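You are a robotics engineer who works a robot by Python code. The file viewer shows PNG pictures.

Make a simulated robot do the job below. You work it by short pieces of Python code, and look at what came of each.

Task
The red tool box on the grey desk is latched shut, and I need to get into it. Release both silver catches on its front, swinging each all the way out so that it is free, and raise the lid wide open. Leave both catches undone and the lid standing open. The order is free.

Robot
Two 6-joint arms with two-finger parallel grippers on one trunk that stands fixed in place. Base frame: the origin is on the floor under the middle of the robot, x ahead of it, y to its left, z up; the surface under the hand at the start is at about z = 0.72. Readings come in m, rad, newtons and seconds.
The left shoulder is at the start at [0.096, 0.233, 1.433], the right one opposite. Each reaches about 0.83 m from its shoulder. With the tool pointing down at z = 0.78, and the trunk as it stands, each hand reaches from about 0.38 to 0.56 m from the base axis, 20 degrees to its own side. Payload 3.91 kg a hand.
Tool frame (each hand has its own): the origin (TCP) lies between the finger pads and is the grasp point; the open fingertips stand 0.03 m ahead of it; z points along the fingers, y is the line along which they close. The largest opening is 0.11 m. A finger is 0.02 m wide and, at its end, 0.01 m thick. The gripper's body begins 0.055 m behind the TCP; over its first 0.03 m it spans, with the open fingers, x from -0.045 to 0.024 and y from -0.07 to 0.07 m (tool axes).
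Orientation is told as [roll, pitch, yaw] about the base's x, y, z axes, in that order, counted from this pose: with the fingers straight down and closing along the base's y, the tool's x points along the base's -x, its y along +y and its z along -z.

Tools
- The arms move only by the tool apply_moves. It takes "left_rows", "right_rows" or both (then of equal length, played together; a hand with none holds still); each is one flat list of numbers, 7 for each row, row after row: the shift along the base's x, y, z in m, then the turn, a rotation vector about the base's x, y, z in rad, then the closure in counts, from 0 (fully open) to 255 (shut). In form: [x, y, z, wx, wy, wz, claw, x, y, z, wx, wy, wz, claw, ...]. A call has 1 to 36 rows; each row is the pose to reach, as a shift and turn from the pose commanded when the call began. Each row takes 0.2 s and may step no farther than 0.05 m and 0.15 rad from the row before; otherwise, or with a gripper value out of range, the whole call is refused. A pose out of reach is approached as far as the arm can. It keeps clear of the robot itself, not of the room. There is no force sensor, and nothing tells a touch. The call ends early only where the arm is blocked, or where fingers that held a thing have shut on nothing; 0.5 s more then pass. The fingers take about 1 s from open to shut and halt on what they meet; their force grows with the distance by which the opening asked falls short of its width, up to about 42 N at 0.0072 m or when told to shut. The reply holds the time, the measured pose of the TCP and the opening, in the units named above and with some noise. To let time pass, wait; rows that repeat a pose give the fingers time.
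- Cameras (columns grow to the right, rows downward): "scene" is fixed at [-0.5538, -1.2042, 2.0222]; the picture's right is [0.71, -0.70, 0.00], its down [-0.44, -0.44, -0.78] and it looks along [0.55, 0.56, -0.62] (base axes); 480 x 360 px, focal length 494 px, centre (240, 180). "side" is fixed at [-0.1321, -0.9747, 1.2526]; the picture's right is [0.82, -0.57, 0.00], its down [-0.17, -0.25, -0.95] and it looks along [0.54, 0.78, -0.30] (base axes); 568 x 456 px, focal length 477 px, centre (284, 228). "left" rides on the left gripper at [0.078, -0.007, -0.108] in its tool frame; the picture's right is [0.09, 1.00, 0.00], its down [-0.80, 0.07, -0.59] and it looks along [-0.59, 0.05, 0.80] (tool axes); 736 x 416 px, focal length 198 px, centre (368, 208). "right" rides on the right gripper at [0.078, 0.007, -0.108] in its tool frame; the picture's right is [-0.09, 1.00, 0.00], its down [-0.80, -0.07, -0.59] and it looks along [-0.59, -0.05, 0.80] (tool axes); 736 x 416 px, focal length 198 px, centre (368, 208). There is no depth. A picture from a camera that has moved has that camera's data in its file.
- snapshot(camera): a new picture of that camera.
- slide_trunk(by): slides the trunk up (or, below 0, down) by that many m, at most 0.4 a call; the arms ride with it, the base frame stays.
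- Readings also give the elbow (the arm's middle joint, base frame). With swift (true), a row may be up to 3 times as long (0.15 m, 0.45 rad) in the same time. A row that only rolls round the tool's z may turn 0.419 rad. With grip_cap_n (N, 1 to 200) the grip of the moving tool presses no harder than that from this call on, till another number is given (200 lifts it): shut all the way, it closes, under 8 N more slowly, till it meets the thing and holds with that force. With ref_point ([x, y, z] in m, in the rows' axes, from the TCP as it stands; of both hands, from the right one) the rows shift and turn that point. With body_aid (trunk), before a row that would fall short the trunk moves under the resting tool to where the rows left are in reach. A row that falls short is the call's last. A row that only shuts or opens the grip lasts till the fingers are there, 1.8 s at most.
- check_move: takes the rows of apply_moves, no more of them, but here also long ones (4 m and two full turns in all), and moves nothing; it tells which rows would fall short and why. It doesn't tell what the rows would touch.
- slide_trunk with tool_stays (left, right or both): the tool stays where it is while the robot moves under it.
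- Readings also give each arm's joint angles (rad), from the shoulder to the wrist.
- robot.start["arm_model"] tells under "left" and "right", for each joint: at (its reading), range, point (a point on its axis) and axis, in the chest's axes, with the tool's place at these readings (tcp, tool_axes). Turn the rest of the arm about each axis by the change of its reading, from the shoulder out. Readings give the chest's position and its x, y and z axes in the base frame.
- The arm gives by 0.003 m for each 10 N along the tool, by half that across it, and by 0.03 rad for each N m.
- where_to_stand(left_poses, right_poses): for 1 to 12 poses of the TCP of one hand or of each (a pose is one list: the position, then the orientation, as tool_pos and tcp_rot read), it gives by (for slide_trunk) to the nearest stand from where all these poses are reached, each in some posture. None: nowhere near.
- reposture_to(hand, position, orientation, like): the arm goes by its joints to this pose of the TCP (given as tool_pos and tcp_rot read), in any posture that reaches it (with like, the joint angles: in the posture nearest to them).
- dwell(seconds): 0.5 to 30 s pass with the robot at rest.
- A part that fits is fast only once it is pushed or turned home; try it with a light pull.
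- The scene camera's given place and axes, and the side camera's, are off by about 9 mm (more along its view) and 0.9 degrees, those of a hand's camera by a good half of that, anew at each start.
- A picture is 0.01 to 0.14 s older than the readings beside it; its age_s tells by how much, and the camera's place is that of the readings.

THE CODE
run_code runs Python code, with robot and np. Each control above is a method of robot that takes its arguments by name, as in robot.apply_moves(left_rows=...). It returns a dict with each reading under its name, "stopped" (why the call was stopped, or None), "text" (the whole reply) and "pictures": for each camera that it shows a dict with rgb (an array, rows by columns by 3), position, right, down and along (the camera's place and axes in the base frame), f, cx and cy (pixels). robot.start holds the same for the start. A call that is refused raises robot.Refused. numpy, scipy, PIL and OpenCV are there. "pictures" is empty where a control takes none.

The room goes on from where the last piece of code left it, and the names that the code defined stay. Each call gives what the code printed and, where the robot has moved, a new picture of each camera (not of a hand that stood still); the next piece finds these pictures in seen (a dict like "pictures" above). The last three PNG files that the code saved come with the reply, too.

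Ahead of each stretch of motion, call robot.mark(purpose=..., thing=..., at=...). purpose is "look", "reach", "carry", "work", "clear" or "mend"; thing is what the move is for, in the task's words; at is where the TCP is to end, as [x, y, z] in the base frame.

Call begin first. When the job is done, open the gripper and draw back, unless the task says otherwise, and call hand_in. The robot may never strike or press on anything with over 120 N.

Request:
begin()

```text
The code runs in /workdir/runs/start0.
time_s: 0.0
left_tool_pos: [0.6172, -0.0409, 1.193]
left_tcp_rot: [0.0, 0.001, 0.001]
left_width: 0.1102
left_joint angles: [1.112, -0.291, 0.0, 0.974, -0.009, -2.021, 0.476]
left_elbow: [0.3727, 0.0851, 1.276]
right_tool_pos: [0.3576, -0.472, 1.2075]
right_tcp_rot: [0.003, 0.002, 0.001]
right_width: 0.1101
right_joint angles: [-0.113, 1.599, 0.0, 2.08, 1.541, -1.459, 0.485]
right_elbow: [0.0894, -0.5823, 1.432]
trunk travel left (down, up): [-0.919, 0.021]
chest position: [0.006, -0.0049, 1.4236]
chest axes: [[1.0, -0.0002, -0.0038], [0.0002, 1.0, 0.0028], [0.0038, -0.0028, 1.0]]
at 0 s; pictures: scene, right, left, side
```

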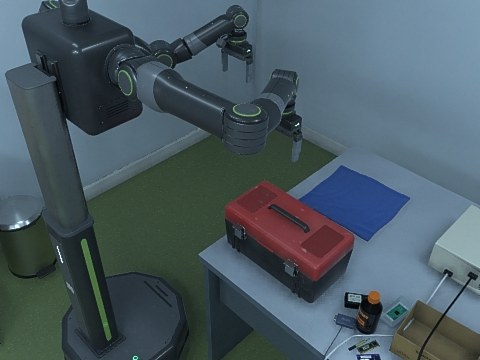

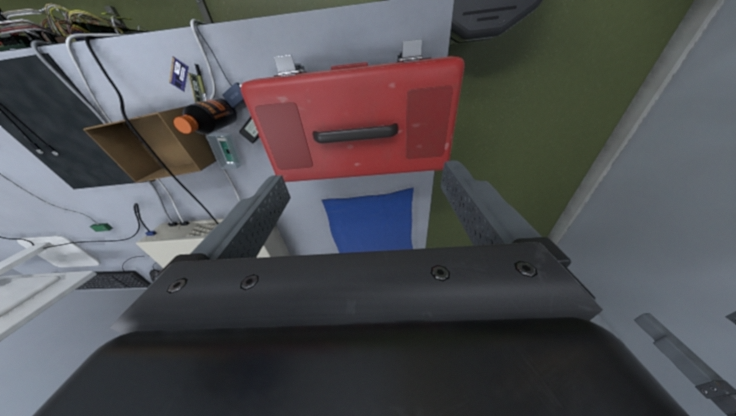

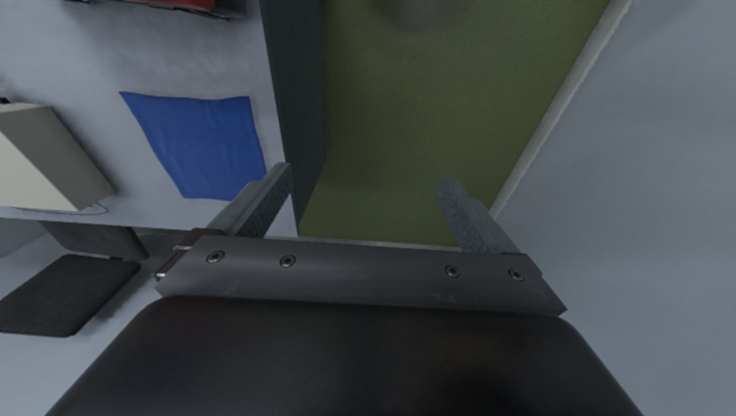

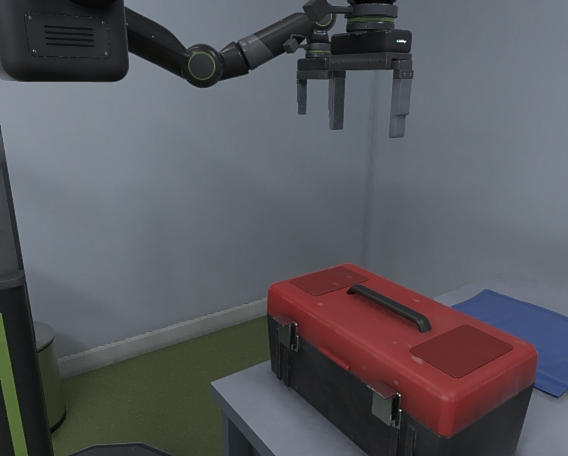

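```python
from PIL import Image
import json
S=robot.start
print(S.keys())
for k,p in S['pictures'].items():
    print(k,{kk:(v if kk!='rgb' else v.shape) for kk,v in p.items()})
print(S['arm_model'])
def crop(p,box,s,name):
    im=Image.fromarray(p['rgb']).crop(box)
    im=im.resize((im.width*s,im.height*s),Image.BICUBIC); im.save(name)
P=S['pictures']
crop(P['side'],(250,250,550,456),4,'a.png')
crop(P['scene'],(200,170,370,320),7,'b.png')
crop(P['right'],(225,25,485,195),5,'c.png')
```

```text
dict_keys(['stopped', 'text', 'time_s', 'left_tool_pos', 'left_tcp_rot', 'left_width', 'left_joint angles', 'left_elbow', 'right_tool_pos', 'right_tcp_rot', 'right_width', 'right_joint angles', 'right_elbow', 'trunk travel left (down, up)', 'chest position', 'chest axes', 'pictures', 'arm_model'])
scene {'position': array([-0.5538, -1.2042,  2.0222]), 'right': array([ 0.7124, -0.7017,  0.    ]), 'down': array([-0.4364, -0.443 , -0.7831]), 'along': array([ 0.5495,  0.5579, -0.6219]), 'f': 494.5, 'cx': 240.0, 'cy': 180.0, 'age_s': 0.054, 'rgb': (360, 480, 3)}
right {'position': array([ 0.2805, -0.4658,  1.3143]), 'right': array([0.0882, 0.9961, 0.0012]), 'down': array([ 0.8016, -0.0717,  0.5936]), 'along': array([ 0.5913, -0.0514, -0.8048]), 'f': 197.5, 'cx': 368.0, 'cy': 208.0, 'age_s': 0.041, 'rgb': (416, 736, 3)}
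left {'position': array([ 0.5396, -0.0474,  1.3029]), 'right': array([-8.930e-02,  9.961e-01,  2.000e-04]), 'down': array([0.8007, 0.0717, 0.5947]), 'along': array([ 0.5923,  0.0532, -0.804 ]), 'f': 197.5, 'cx': 368.0, 'cy': 208.0, 'age_s': 0.051, 'rgb': (416, 736, 3)}
side {'position': array([-0.1321, -0.9747,  1.2526]), 'right': array([ 0.8217, -0.5699,  0.    ]), 'down': array([-0.1705, -0.2459, -0.9542]), 'along': array([ 0.5437,  0.7841, -0.2993]), 'f': 477.1, 'cx': 284.0, 'cy': 228.0, 'age_s': 0.04, 'rgb': (456, 568, 3)}
{'left': {'at': [1.11108, -0.2906, 0.0, 0.97337, -0.00942, -2.02196, 0.4763], 'range': [[-1.15192, 2.96706], [-0.40143, 2.56563], [0.0, 0.0], [0.03491, 2.51327], [-2.86234, 2.86234], [-2.00713, 2.00713], [-3.00197, 3.00197]], 'point': [[0.0746, 0.169, 0.0], [0.0901, 0.2366, 0.0092], [0.1709, 0.194, -0.0424], [0.3685, 0.0901, -0.1455], [0.4502, 0.0479, -0.1223], [0.6075, -0.0329, -0.0349], [0.6078, -0.0332, -0.0899]], 'axis': [[0.0009, -0.9696, -0.2447], [0.4403, -0.2193, 0.8706], [0.0, 0.0, 0.0], [-0.4613, -0.8872, 0.0099], [-0.7973, 0.4097, -0.4431], [-0.4577, -0.8891, 0.0015], [-0.0064, 0.005, 1.0]], 'slides': [False, False, False, False, False, False, False], 'tcp': [0.6087, -0.0339, -0.2249], 'tool_axes': [[-1.0, -0.0009, -0.0064], [-0.0009, 1.0, -0.005], [0.0064, -0.005, -1.0]]}, 'right': {'at': [-0.1131, 1.59925, 0.0, 2.08008, 1.5413, -1.45962, 0.4845], 'range': [[-1.15192, 2.96706], [-0.40143, 2.56563], [0.0, 0.0], [0.03491, 2.51327], [-2.86234, 2.86234], [-2.00713, 2.00713], [-3.00197, 3.00197]], 'point': [[0.0746, -0.161, 0.0009], [0.0726, -0.231, 0.0012], [0.07, -0.3359, 0.0046], [0.0838, -0.5813, 0.0105], [0.1747, -0.5561, 0.0], [0.3483, -0.4649, -0.0213], [0.3486, -0.4651, -0.0763]], 'axis': [[-0.001, -0.9682, 0.2501], [-0.994, 0.0282,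 0.1055], [0.0, 0.0, 0.0], [0.1063, 0.0297, 0.9939], [0.8801, 0.4624, -0.1079], [0.4657, -0.8849, 0.0063], [0.0056, -0.0041, -1.0]], 'slides': [False, False, False, False, False, False, False], 'tcp': [0.3493, -0.4657, -0.2113], 'tool_axes': [[-1.0, 0.0001, -0.0056], [0.0001, 1.0, -0.0041], [0.0056, -0.0041, -1.0]]}}
at 0 s; pictures: a.png, b.png, c.png
```

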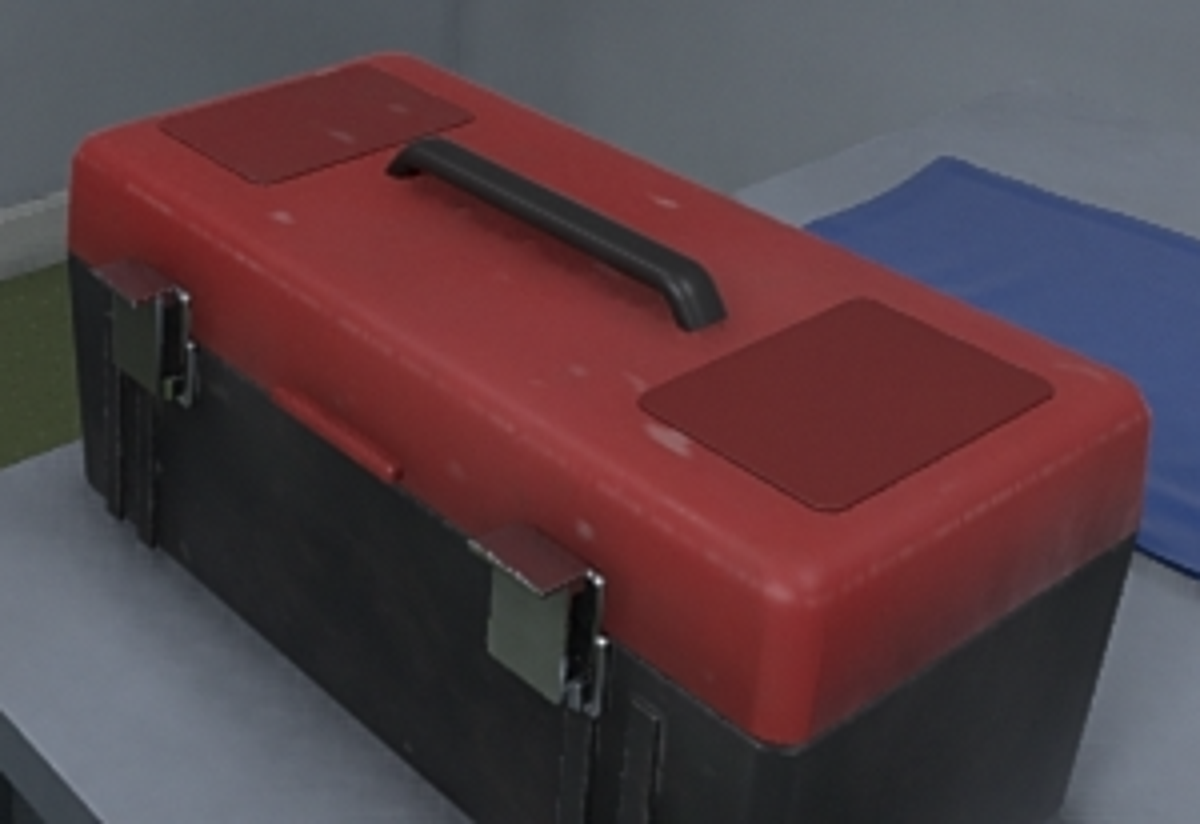

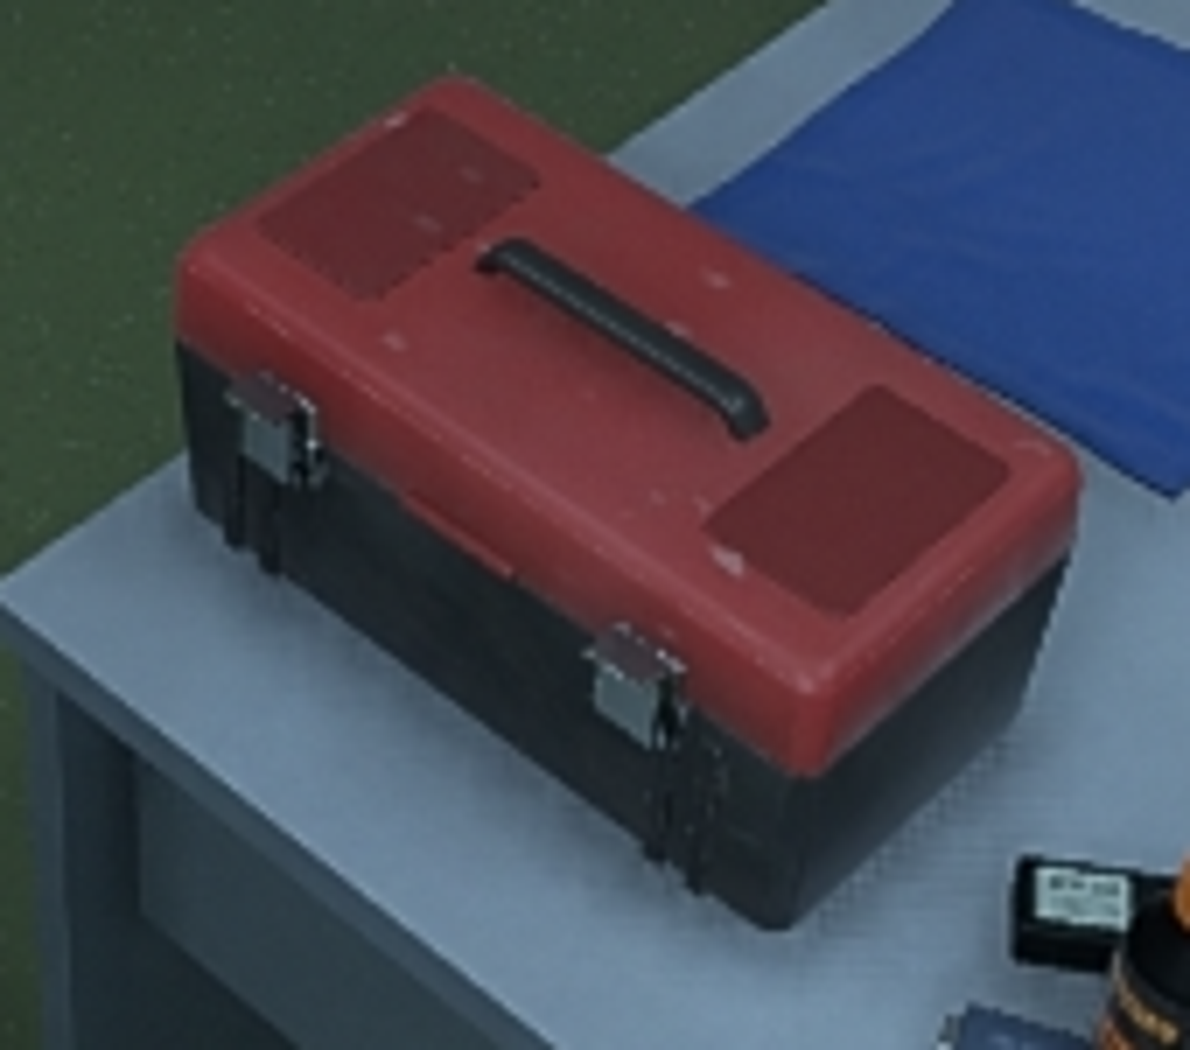

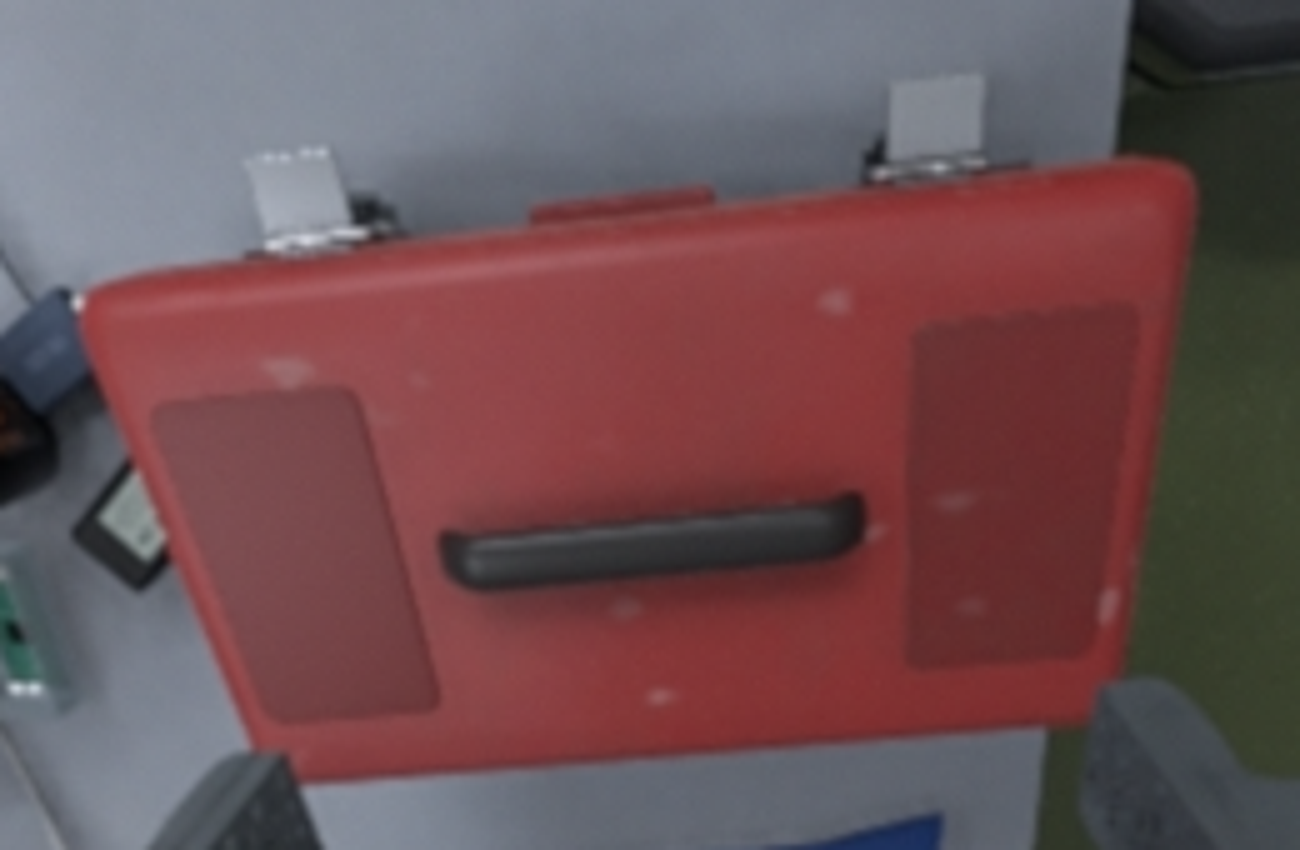

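```python
def avg(cam,n=8):
    acc=None
    for i in range(n):
        r=robot.snapshot(camera=cam); p=r['pictures'][cam]
        acc=p['rgb'].astype(float) if acc is None else acc+p['rgb']
    p=dict(p); p['rgb']=np.clip(acc/n,0,255).astype(np.uint8); return p
A={c:avg(c) for c in ['side','scene','right']}
def crop(p,box,s,name,g=1.0):
    a=p['rgb']
    if g!=1.0: a=(255*(a/255.)**g).astype(np.uint8)
    im=Image.fromarray(a).crop(box)
    im=im.resize((im.width*s,im.height*s),Image.BICUBIC); im.save(name)
crop(A['side'],(355,365,425,445),12,'a.png',0.65)
crop(A['side'],(260,300,330,380),12,'b.png',0.65)
crop(A['scene'],(270,245,315,295),18,'c.png',0.65)
```

```text
at 0 s; pictures: a.png, b.png, c.png
```

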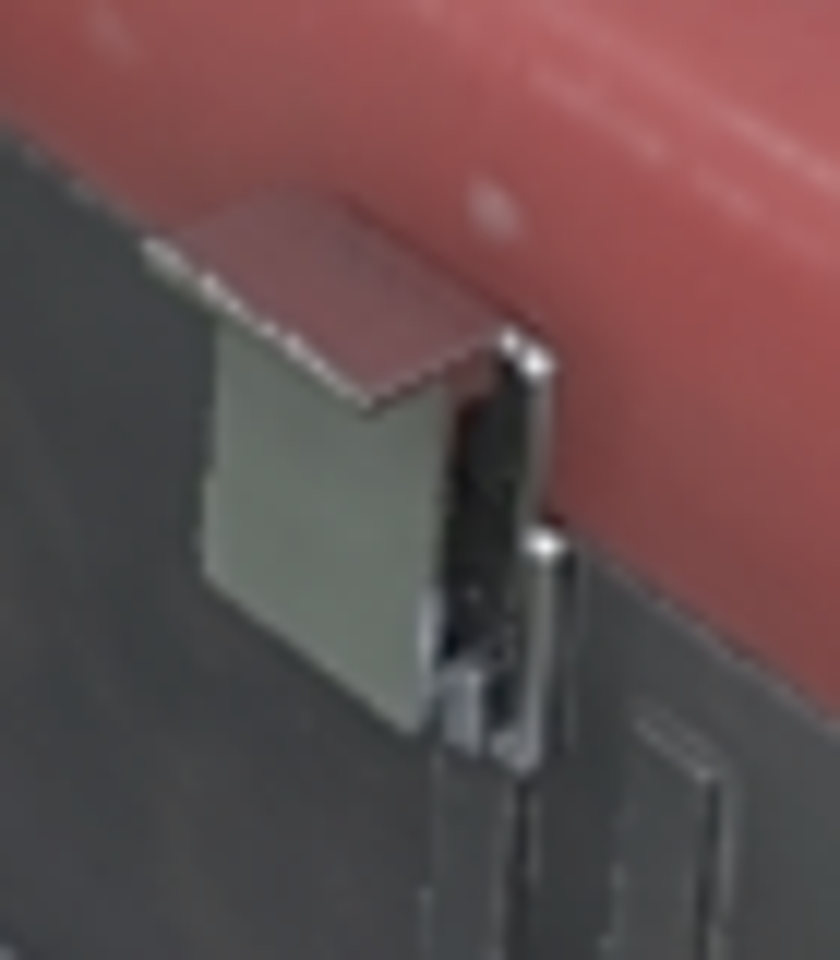

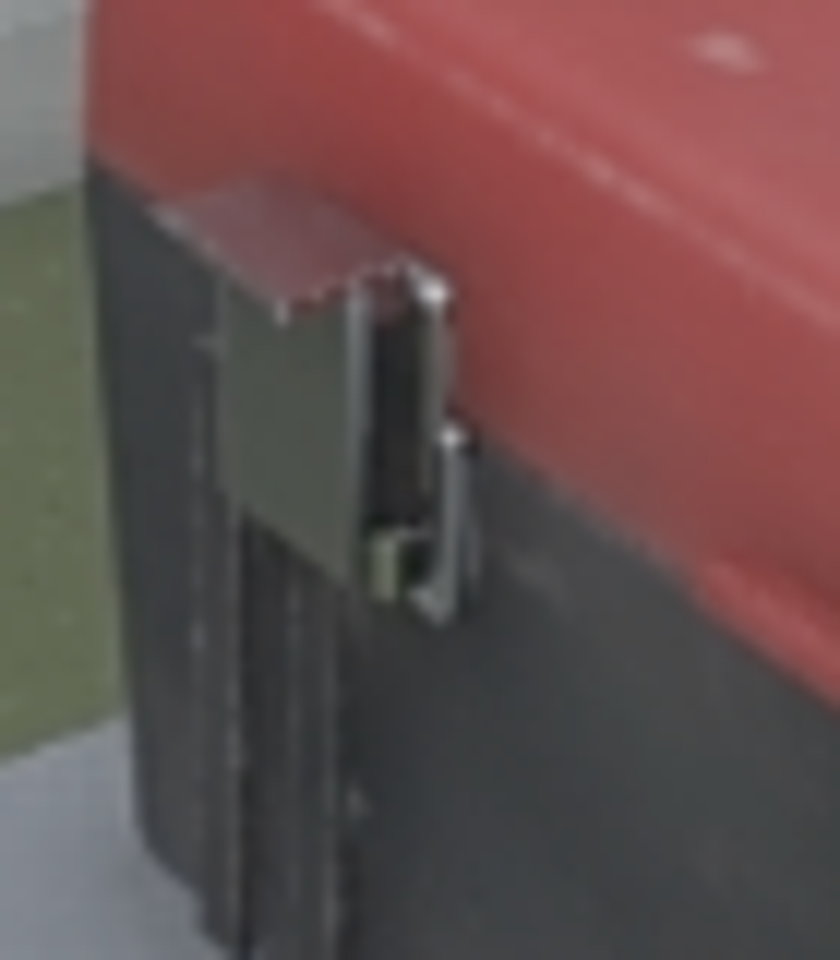

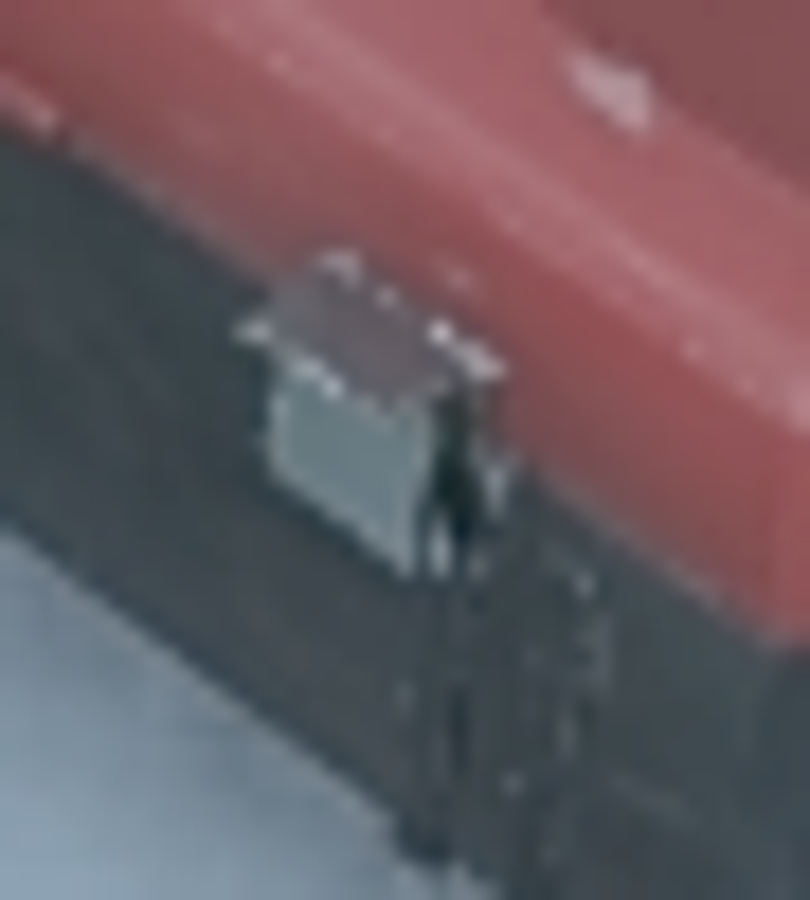

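```python
from scipy.optimize import least_squares
from scipy.spatial.transform import Rotation as Rot
def camR(p): 
    M=np.array([p['right'],p['down'],p['along']]); u,s,v=np.linalg.svd(M); return u@v
def proj(p,X,d=None):
    R=camR(p); c=np.array(p['position'])
    if d is not None: c=c+d[:3]; R=R@Rot.from_rotvec(d[3:6]).as_matrix().T
    q=(np.asarray(X)-c)@R.T
    return np.stack([p['cx']+p['f']*q[...,0]/q[...,2],p['cy']+p['f']*q[...,1]/q[...,2]],-1)
def ray(p,uv,d=None):
    R=camR(p); c=np.array(p['position'])
    if d is not None: c=c+d[:3]; R=R@Rot.from_rotvec(d[3:6]).as_matrix().T
    v=R.T@np.array([(uv[0]-p['cx'])/p['f'],(uv[1]-p['cy'])/p['f'],1]); return c,v/np.linalg.norm(v)
sd=lambda x,y:(250+x/4,250+y/4); sc=lambda x,y:(200+x/7,170+y/7); rt=lambda x,y:(225+x/5,25+y/5)
F={'s1':(sd(281,217),sc(394,342),rt(834,301)),
's2':(sd(664,202),sc(716,279),rt(660,696)),
's3':(sd(668,438),sc(729,560),rt(288,372)),
's4':(sd(342,137),sc(425,222),rt(953,501)),
's5':(sd(399,108),sc(471,174),rt(971,605)),
's6':(sd(325,73),sc(395,121),rt(1108,605)),
'pFI':(sd(634,402),sc(698,528),rt(358,384)),
'pFO':(sd(828,519),sc(845,622),rt(146,402)),
'pRO':(sd(1061,390),sc(1015,468),rt(272,726)),
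'pRI':(sd(862,292),sc(877,380),rt(445,709)),
'RtipL':((355+145/12,365+245/12),(270+238/18,245+330/18),rt(330,148)),
'RtipR':((355+368/12,365+402/12),(270+392/18,245+415/18),rt(245,158)),
'LtipL':((260+155/12,300+210/12),sc(225,397),rt(984,73)),
'LtipR':((260+283/12,300+312/12),sc(270,424),rt(890,80)),
'lipL':(sd(272,397),sc(402,497),rt(712,186)),
'lipR':(sd(392,475),sc(507,573),rt(530,206)),
}
cams=['side','scene','right']
def tri(obs):
    Aa=np.zeros((3,3));b=np.zeros(3)
    for c,v in obs:
        M=np.eye(3)-np.outer(v,v);Aa+=M;b+=M@c
    return np.linalg.solve(Aa,b)
X0={k:tri([ray(A[c],uv) for c,uv in zip(cams,v)]) for k,v in F.items()}
names=list(F)
def res(x):
    D=x[:18].reshape(3,6);X=x[18:].reshape(-1,3);r=[]
    for i,k in enumerate(names):
        for j,c in enumerate(cams): r+=list((proj(A[c],X[i],D[j])-F[k][j])/0.4)
    for j,s in enumerate([1,1,.55]): r+=list(D[j,:3]/(0.006*s))+list(D[j,3:]/(0.01*s))
    return np.array(r)
o=least_squares(res,np.r_[np.zeros(18),np.ravel([X0[k] for k in names])])
np.set_printoptions(precision=4,suppress=True,linewidth=160)
print(o.cost,o.x[:18].reshape(3,6))
for i,k in enumerate(names): print(k,X0[k],o.x[18+3*i:21+3*i],o.fun[6*i:6*i+6]*0.4)
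crop(A['side'],(270,0,430,150),6,'a.png',0.7)
crop(A['scene'],(200,0,320,170),6,'b.png',0.7)
crop(A['right'],(260,30,440,90),8,'c.png',0.8)
```

```text
18.78816927521328 [[-0.0006  0.0027  0.0058  0.0058 -0.0018  0.0012]
 [-0.     -0.0039 -0.0021 -0.0108  0.003  -0.0106]
 [ 0.0002  0.0004 -0.0011  0.0002 -0.0009  0.0012]]
s1 [ 0.3166 -0.4176  0.9103] [ 0.3161 -0.4264  0.9123] [ 0.2612  0.0502 -0.0255 -0.1248  0.1318 -0.1953]
s2 [ 0.4553 -0.4968  0.9126] [ 0.4563 -0.504   0.9112] [ 0.099  -0.0335 -0.0105  0.0025  0.0734 -0.1093]
s3 [ 0.319  -0.6156  0.9136] [ 0.3206 -0.622   0.9106] [ 0.3508 -0.0767 -0.0288 -0.0581  0.2681 -0.4045]
s4 [ 0.3879 -0.3713  0.9104] [ 0.3857 -0.3822  0.9142] [-0.0234 -0.0484  0.1998  0.1428  0.0844 -0.0263]
s5 [ 0.4304 -0.3619  0.9102] [ 0.4271 -0.3732  0.9148] [-0.2166  0.0311 -0.0378 -0.0229 -0.1568  0.1886]
s6 [ 0.4385 -0.3013  0.9038] [ 0.4323 -0.3162  0.9121] [ 0.3199  0.0149 -0.2591 -0.0986  0.0714 -0.1699]
pFI [ 0.3261 -0.593   0.9121] [ 0.3279 -0.5999  0.9099] [-0.5147  0.2254  0.2483 -0.3256 -0.3528  0.4276]
pFO [ 0.3248 -0.6721  0.9135] [ 0.3266 -0.6786  0.9097] [ 0.0886 -0.0195 -0.5723  0.2015 -0.0983  0.2088]
pRO [ 0.4519 -0.6705  0.9144] [ 0.4558 -0.6775  0.9094] [ 0.0626 -0.1385  0.2501  0.1153  0.1694 -0.2705]
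pRI [ 0.452  -0.5925  0.9152] [ 0.4546 -0.5992  0.912 ] [-0.1008  0.1556 -0.2672 -0.1417 -0.2116  0.2924]
RtipL [ 0.2567 -0.5895  0.8828] [ 0.2583 -0.5958  0.8809] [ 0.2676  0.1143  0.2831 -0.4541  0.27   -0.4245]
RtipR [ 0.258  -0.6206  0.8835] [ 0.2591 -0.6272  0.8802] [-0.0664 -0.1362 -0.1779  0.458  -0.0832  0.1898]
LtipL [ 0.2589 -0.363   0.8778] [ 0.2584 -0.3731  0.8824] [ 0.0216  0.2837 -0.0228 -0.7252 -0.0789 -0.0926]
LtipR [ 0.2583 -0.3948  0.8794] [ 0.2579 -0.4041  0.8816] [-0.3328 -0.2068  0.1298  0.4374 -0.0957  0.2214]
lipL [ 0.2807 -0.4582  0.8619] [ 0.2809 -0.4658  0.8617] [ 0.0982 -0.1623 -0.1894  0.4245  0.0379  0.0357]
lipR [ 0.2798 -0.5263  0.8651] [ 0.2811 -0.5335  0.8636] [-0.3234 -0.0667  0.5182  0.1956 -0.0214  0.1183]
at 0 s; pictures: a.png, b.png, c.png
```

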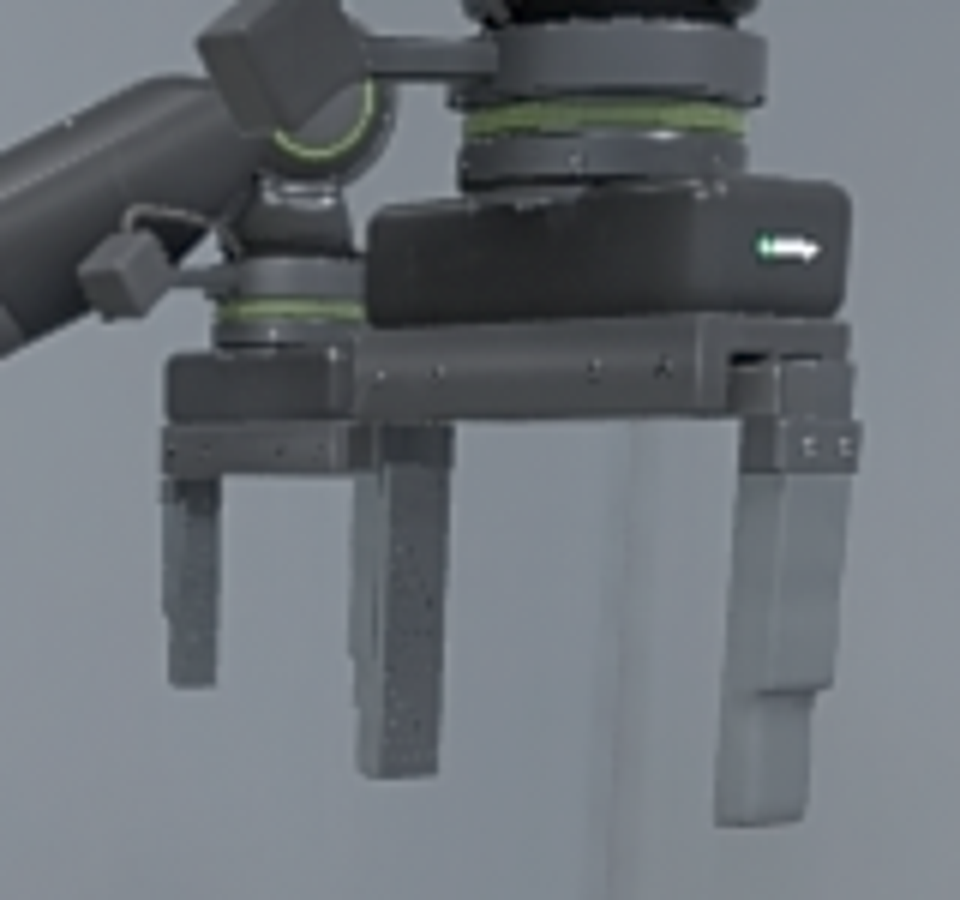

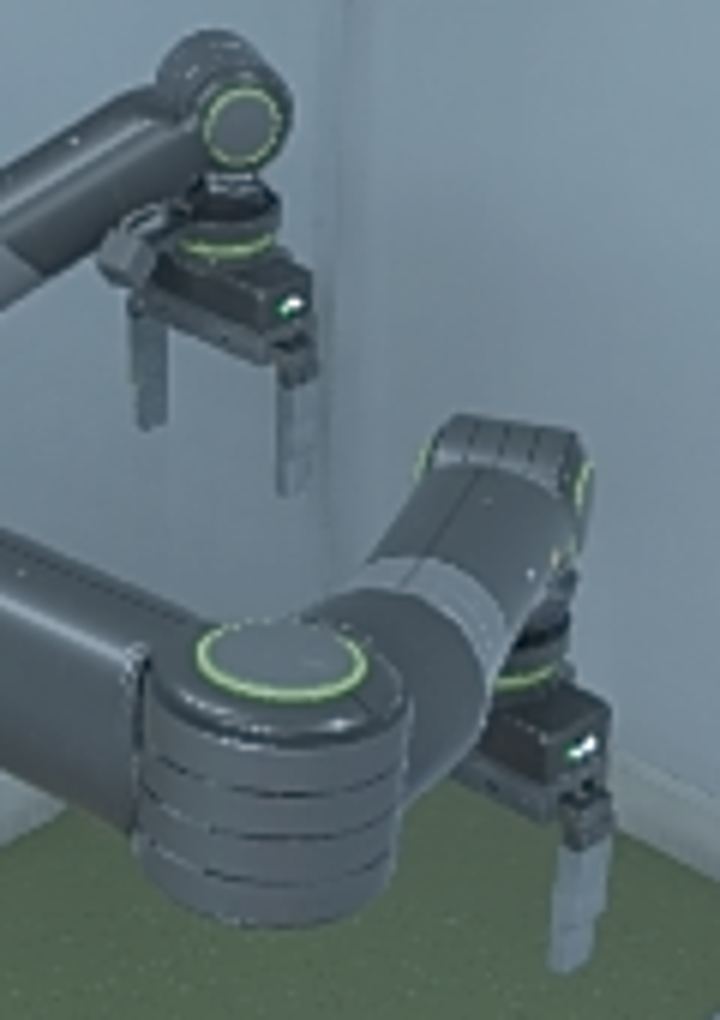

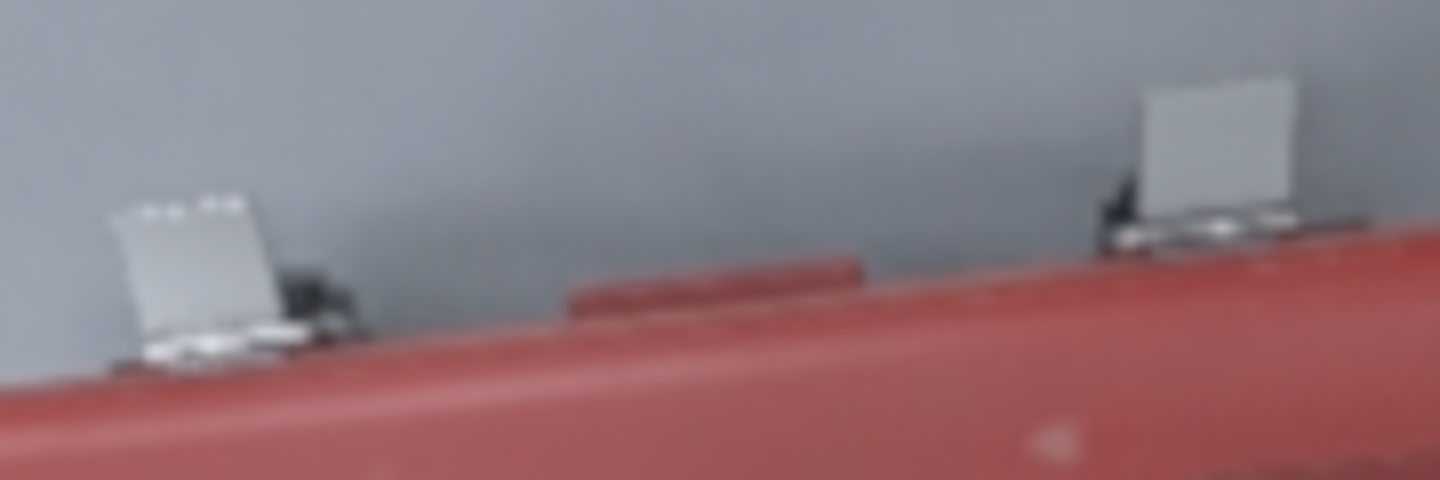

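```python
from PIL import ImageDraw
D0=dict(zip(cams,o.x[:18].reshape(3,6)))
R0=np.diag([-1.,1,-1])
def toolR(rpy): return Rot.from_euler('xyz',rpy).as_matrix()@R0
def boxe(lo,hi):
    import itertools
    c=[np.array(v) for v in itertools.product(*zip(lo,hi))]
    return [(c[i],c[j]) for i in range(8) for j in range(i) if bin(i^j).count('1')==1]
def fingers(pos,rpy,w):
    R=toolR(rpy);E=[]
    for s in (1,-1):
        E+=[(np.array(pos)+R@a,np.array(pos)+R@b) for a,b in boxe((-.01,s*w/2,0),(.01,s*(w/2+.01),.03))]
    return E
def over(p,box,s,name,E,d=None,g=0.7,col=(255,255,0)):
    a=(255*(p['rgb']/255.)**g).astype(np.uint8)
    im=Image.fromarray(a).crop(box); im=im.resize((im.width*s,im.height*s),Image.BICUBIC)
    dr=ImageDraw.Draw(im)
    for a,b in E:
        u=(proj(p,a,d)-box[:2])*s;v=(proj(p,b,d)-box[:2])*s
        dr.line([tuple(u),tuple(v)],fill=col)
    im.save(name)
E=fingers(S['right_tool_pos'],S['right_tcp_rot'],.11)+fingers(S['left_tool_pos'],S['left_tcp_rot'],.11)
over(A['side'],(285,85,425,150),10,'a.png',E,D0['side'])
over(A['scene'],(210,50,320,170),9,'b.png',E,D0['scene'])
over(A['right'],(220,140,520,240),5,'c.png',E[:24],D0['right'])
```

```text
at 0 s; pictures: a.png, b.png, c.png
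```

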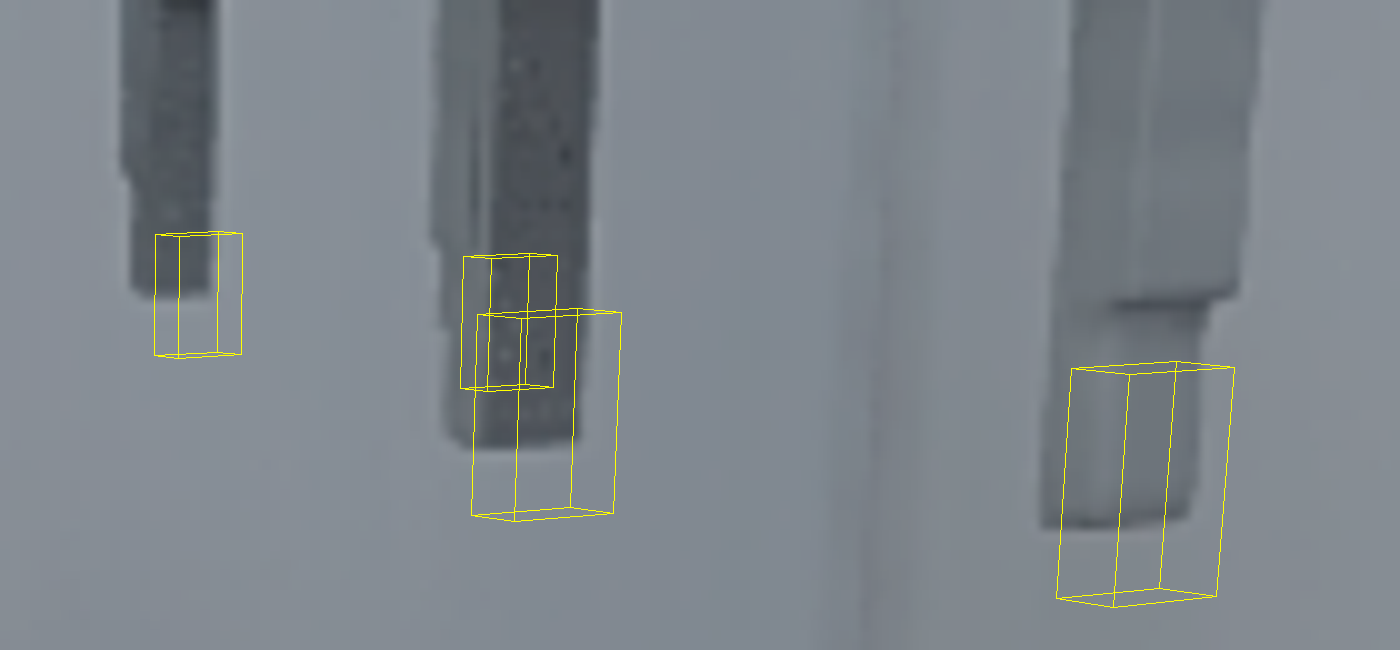

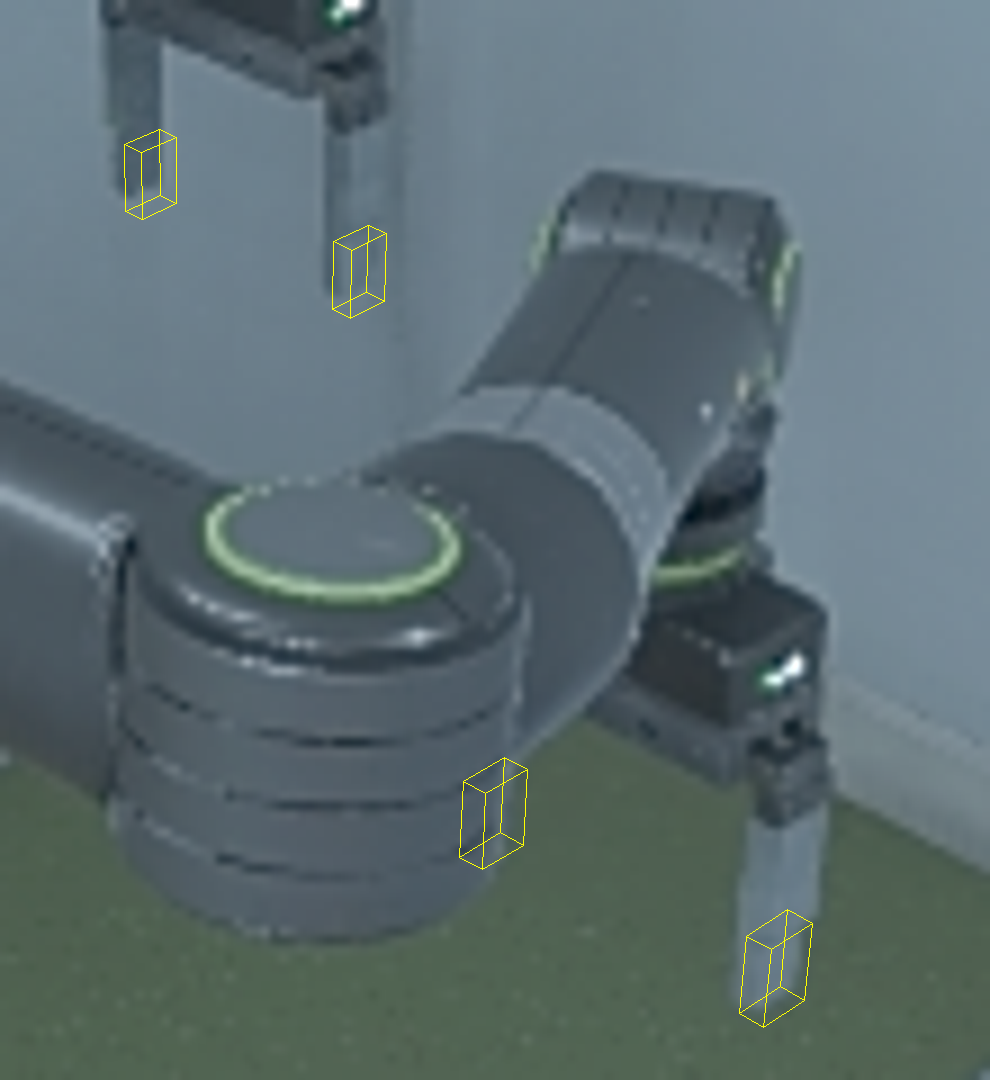

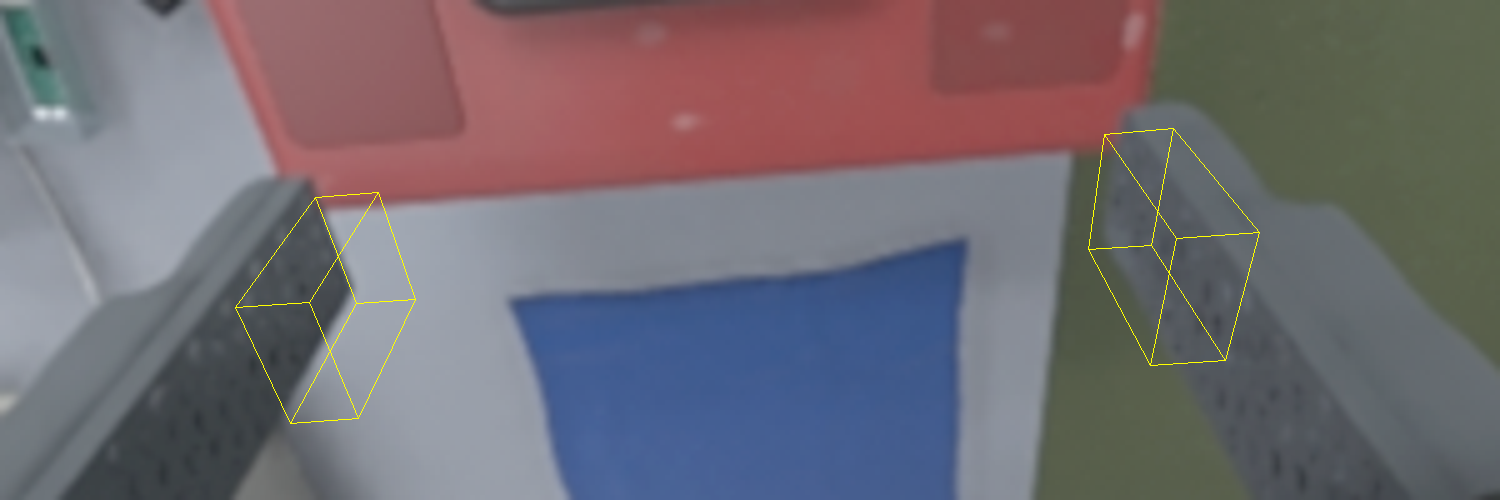

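```python
A['left']=avg('left')
crop(A['left'],(190,140,550,300),4,'a.png',0.7)
crop(A['right'],(160,140,560,310),4,'b.png',0.7)
crop(A['side'],(290,50,420,145),10,'c.png',0.6)
```

```text
at 0 s; pictures: a.png, b.png, c.png
```

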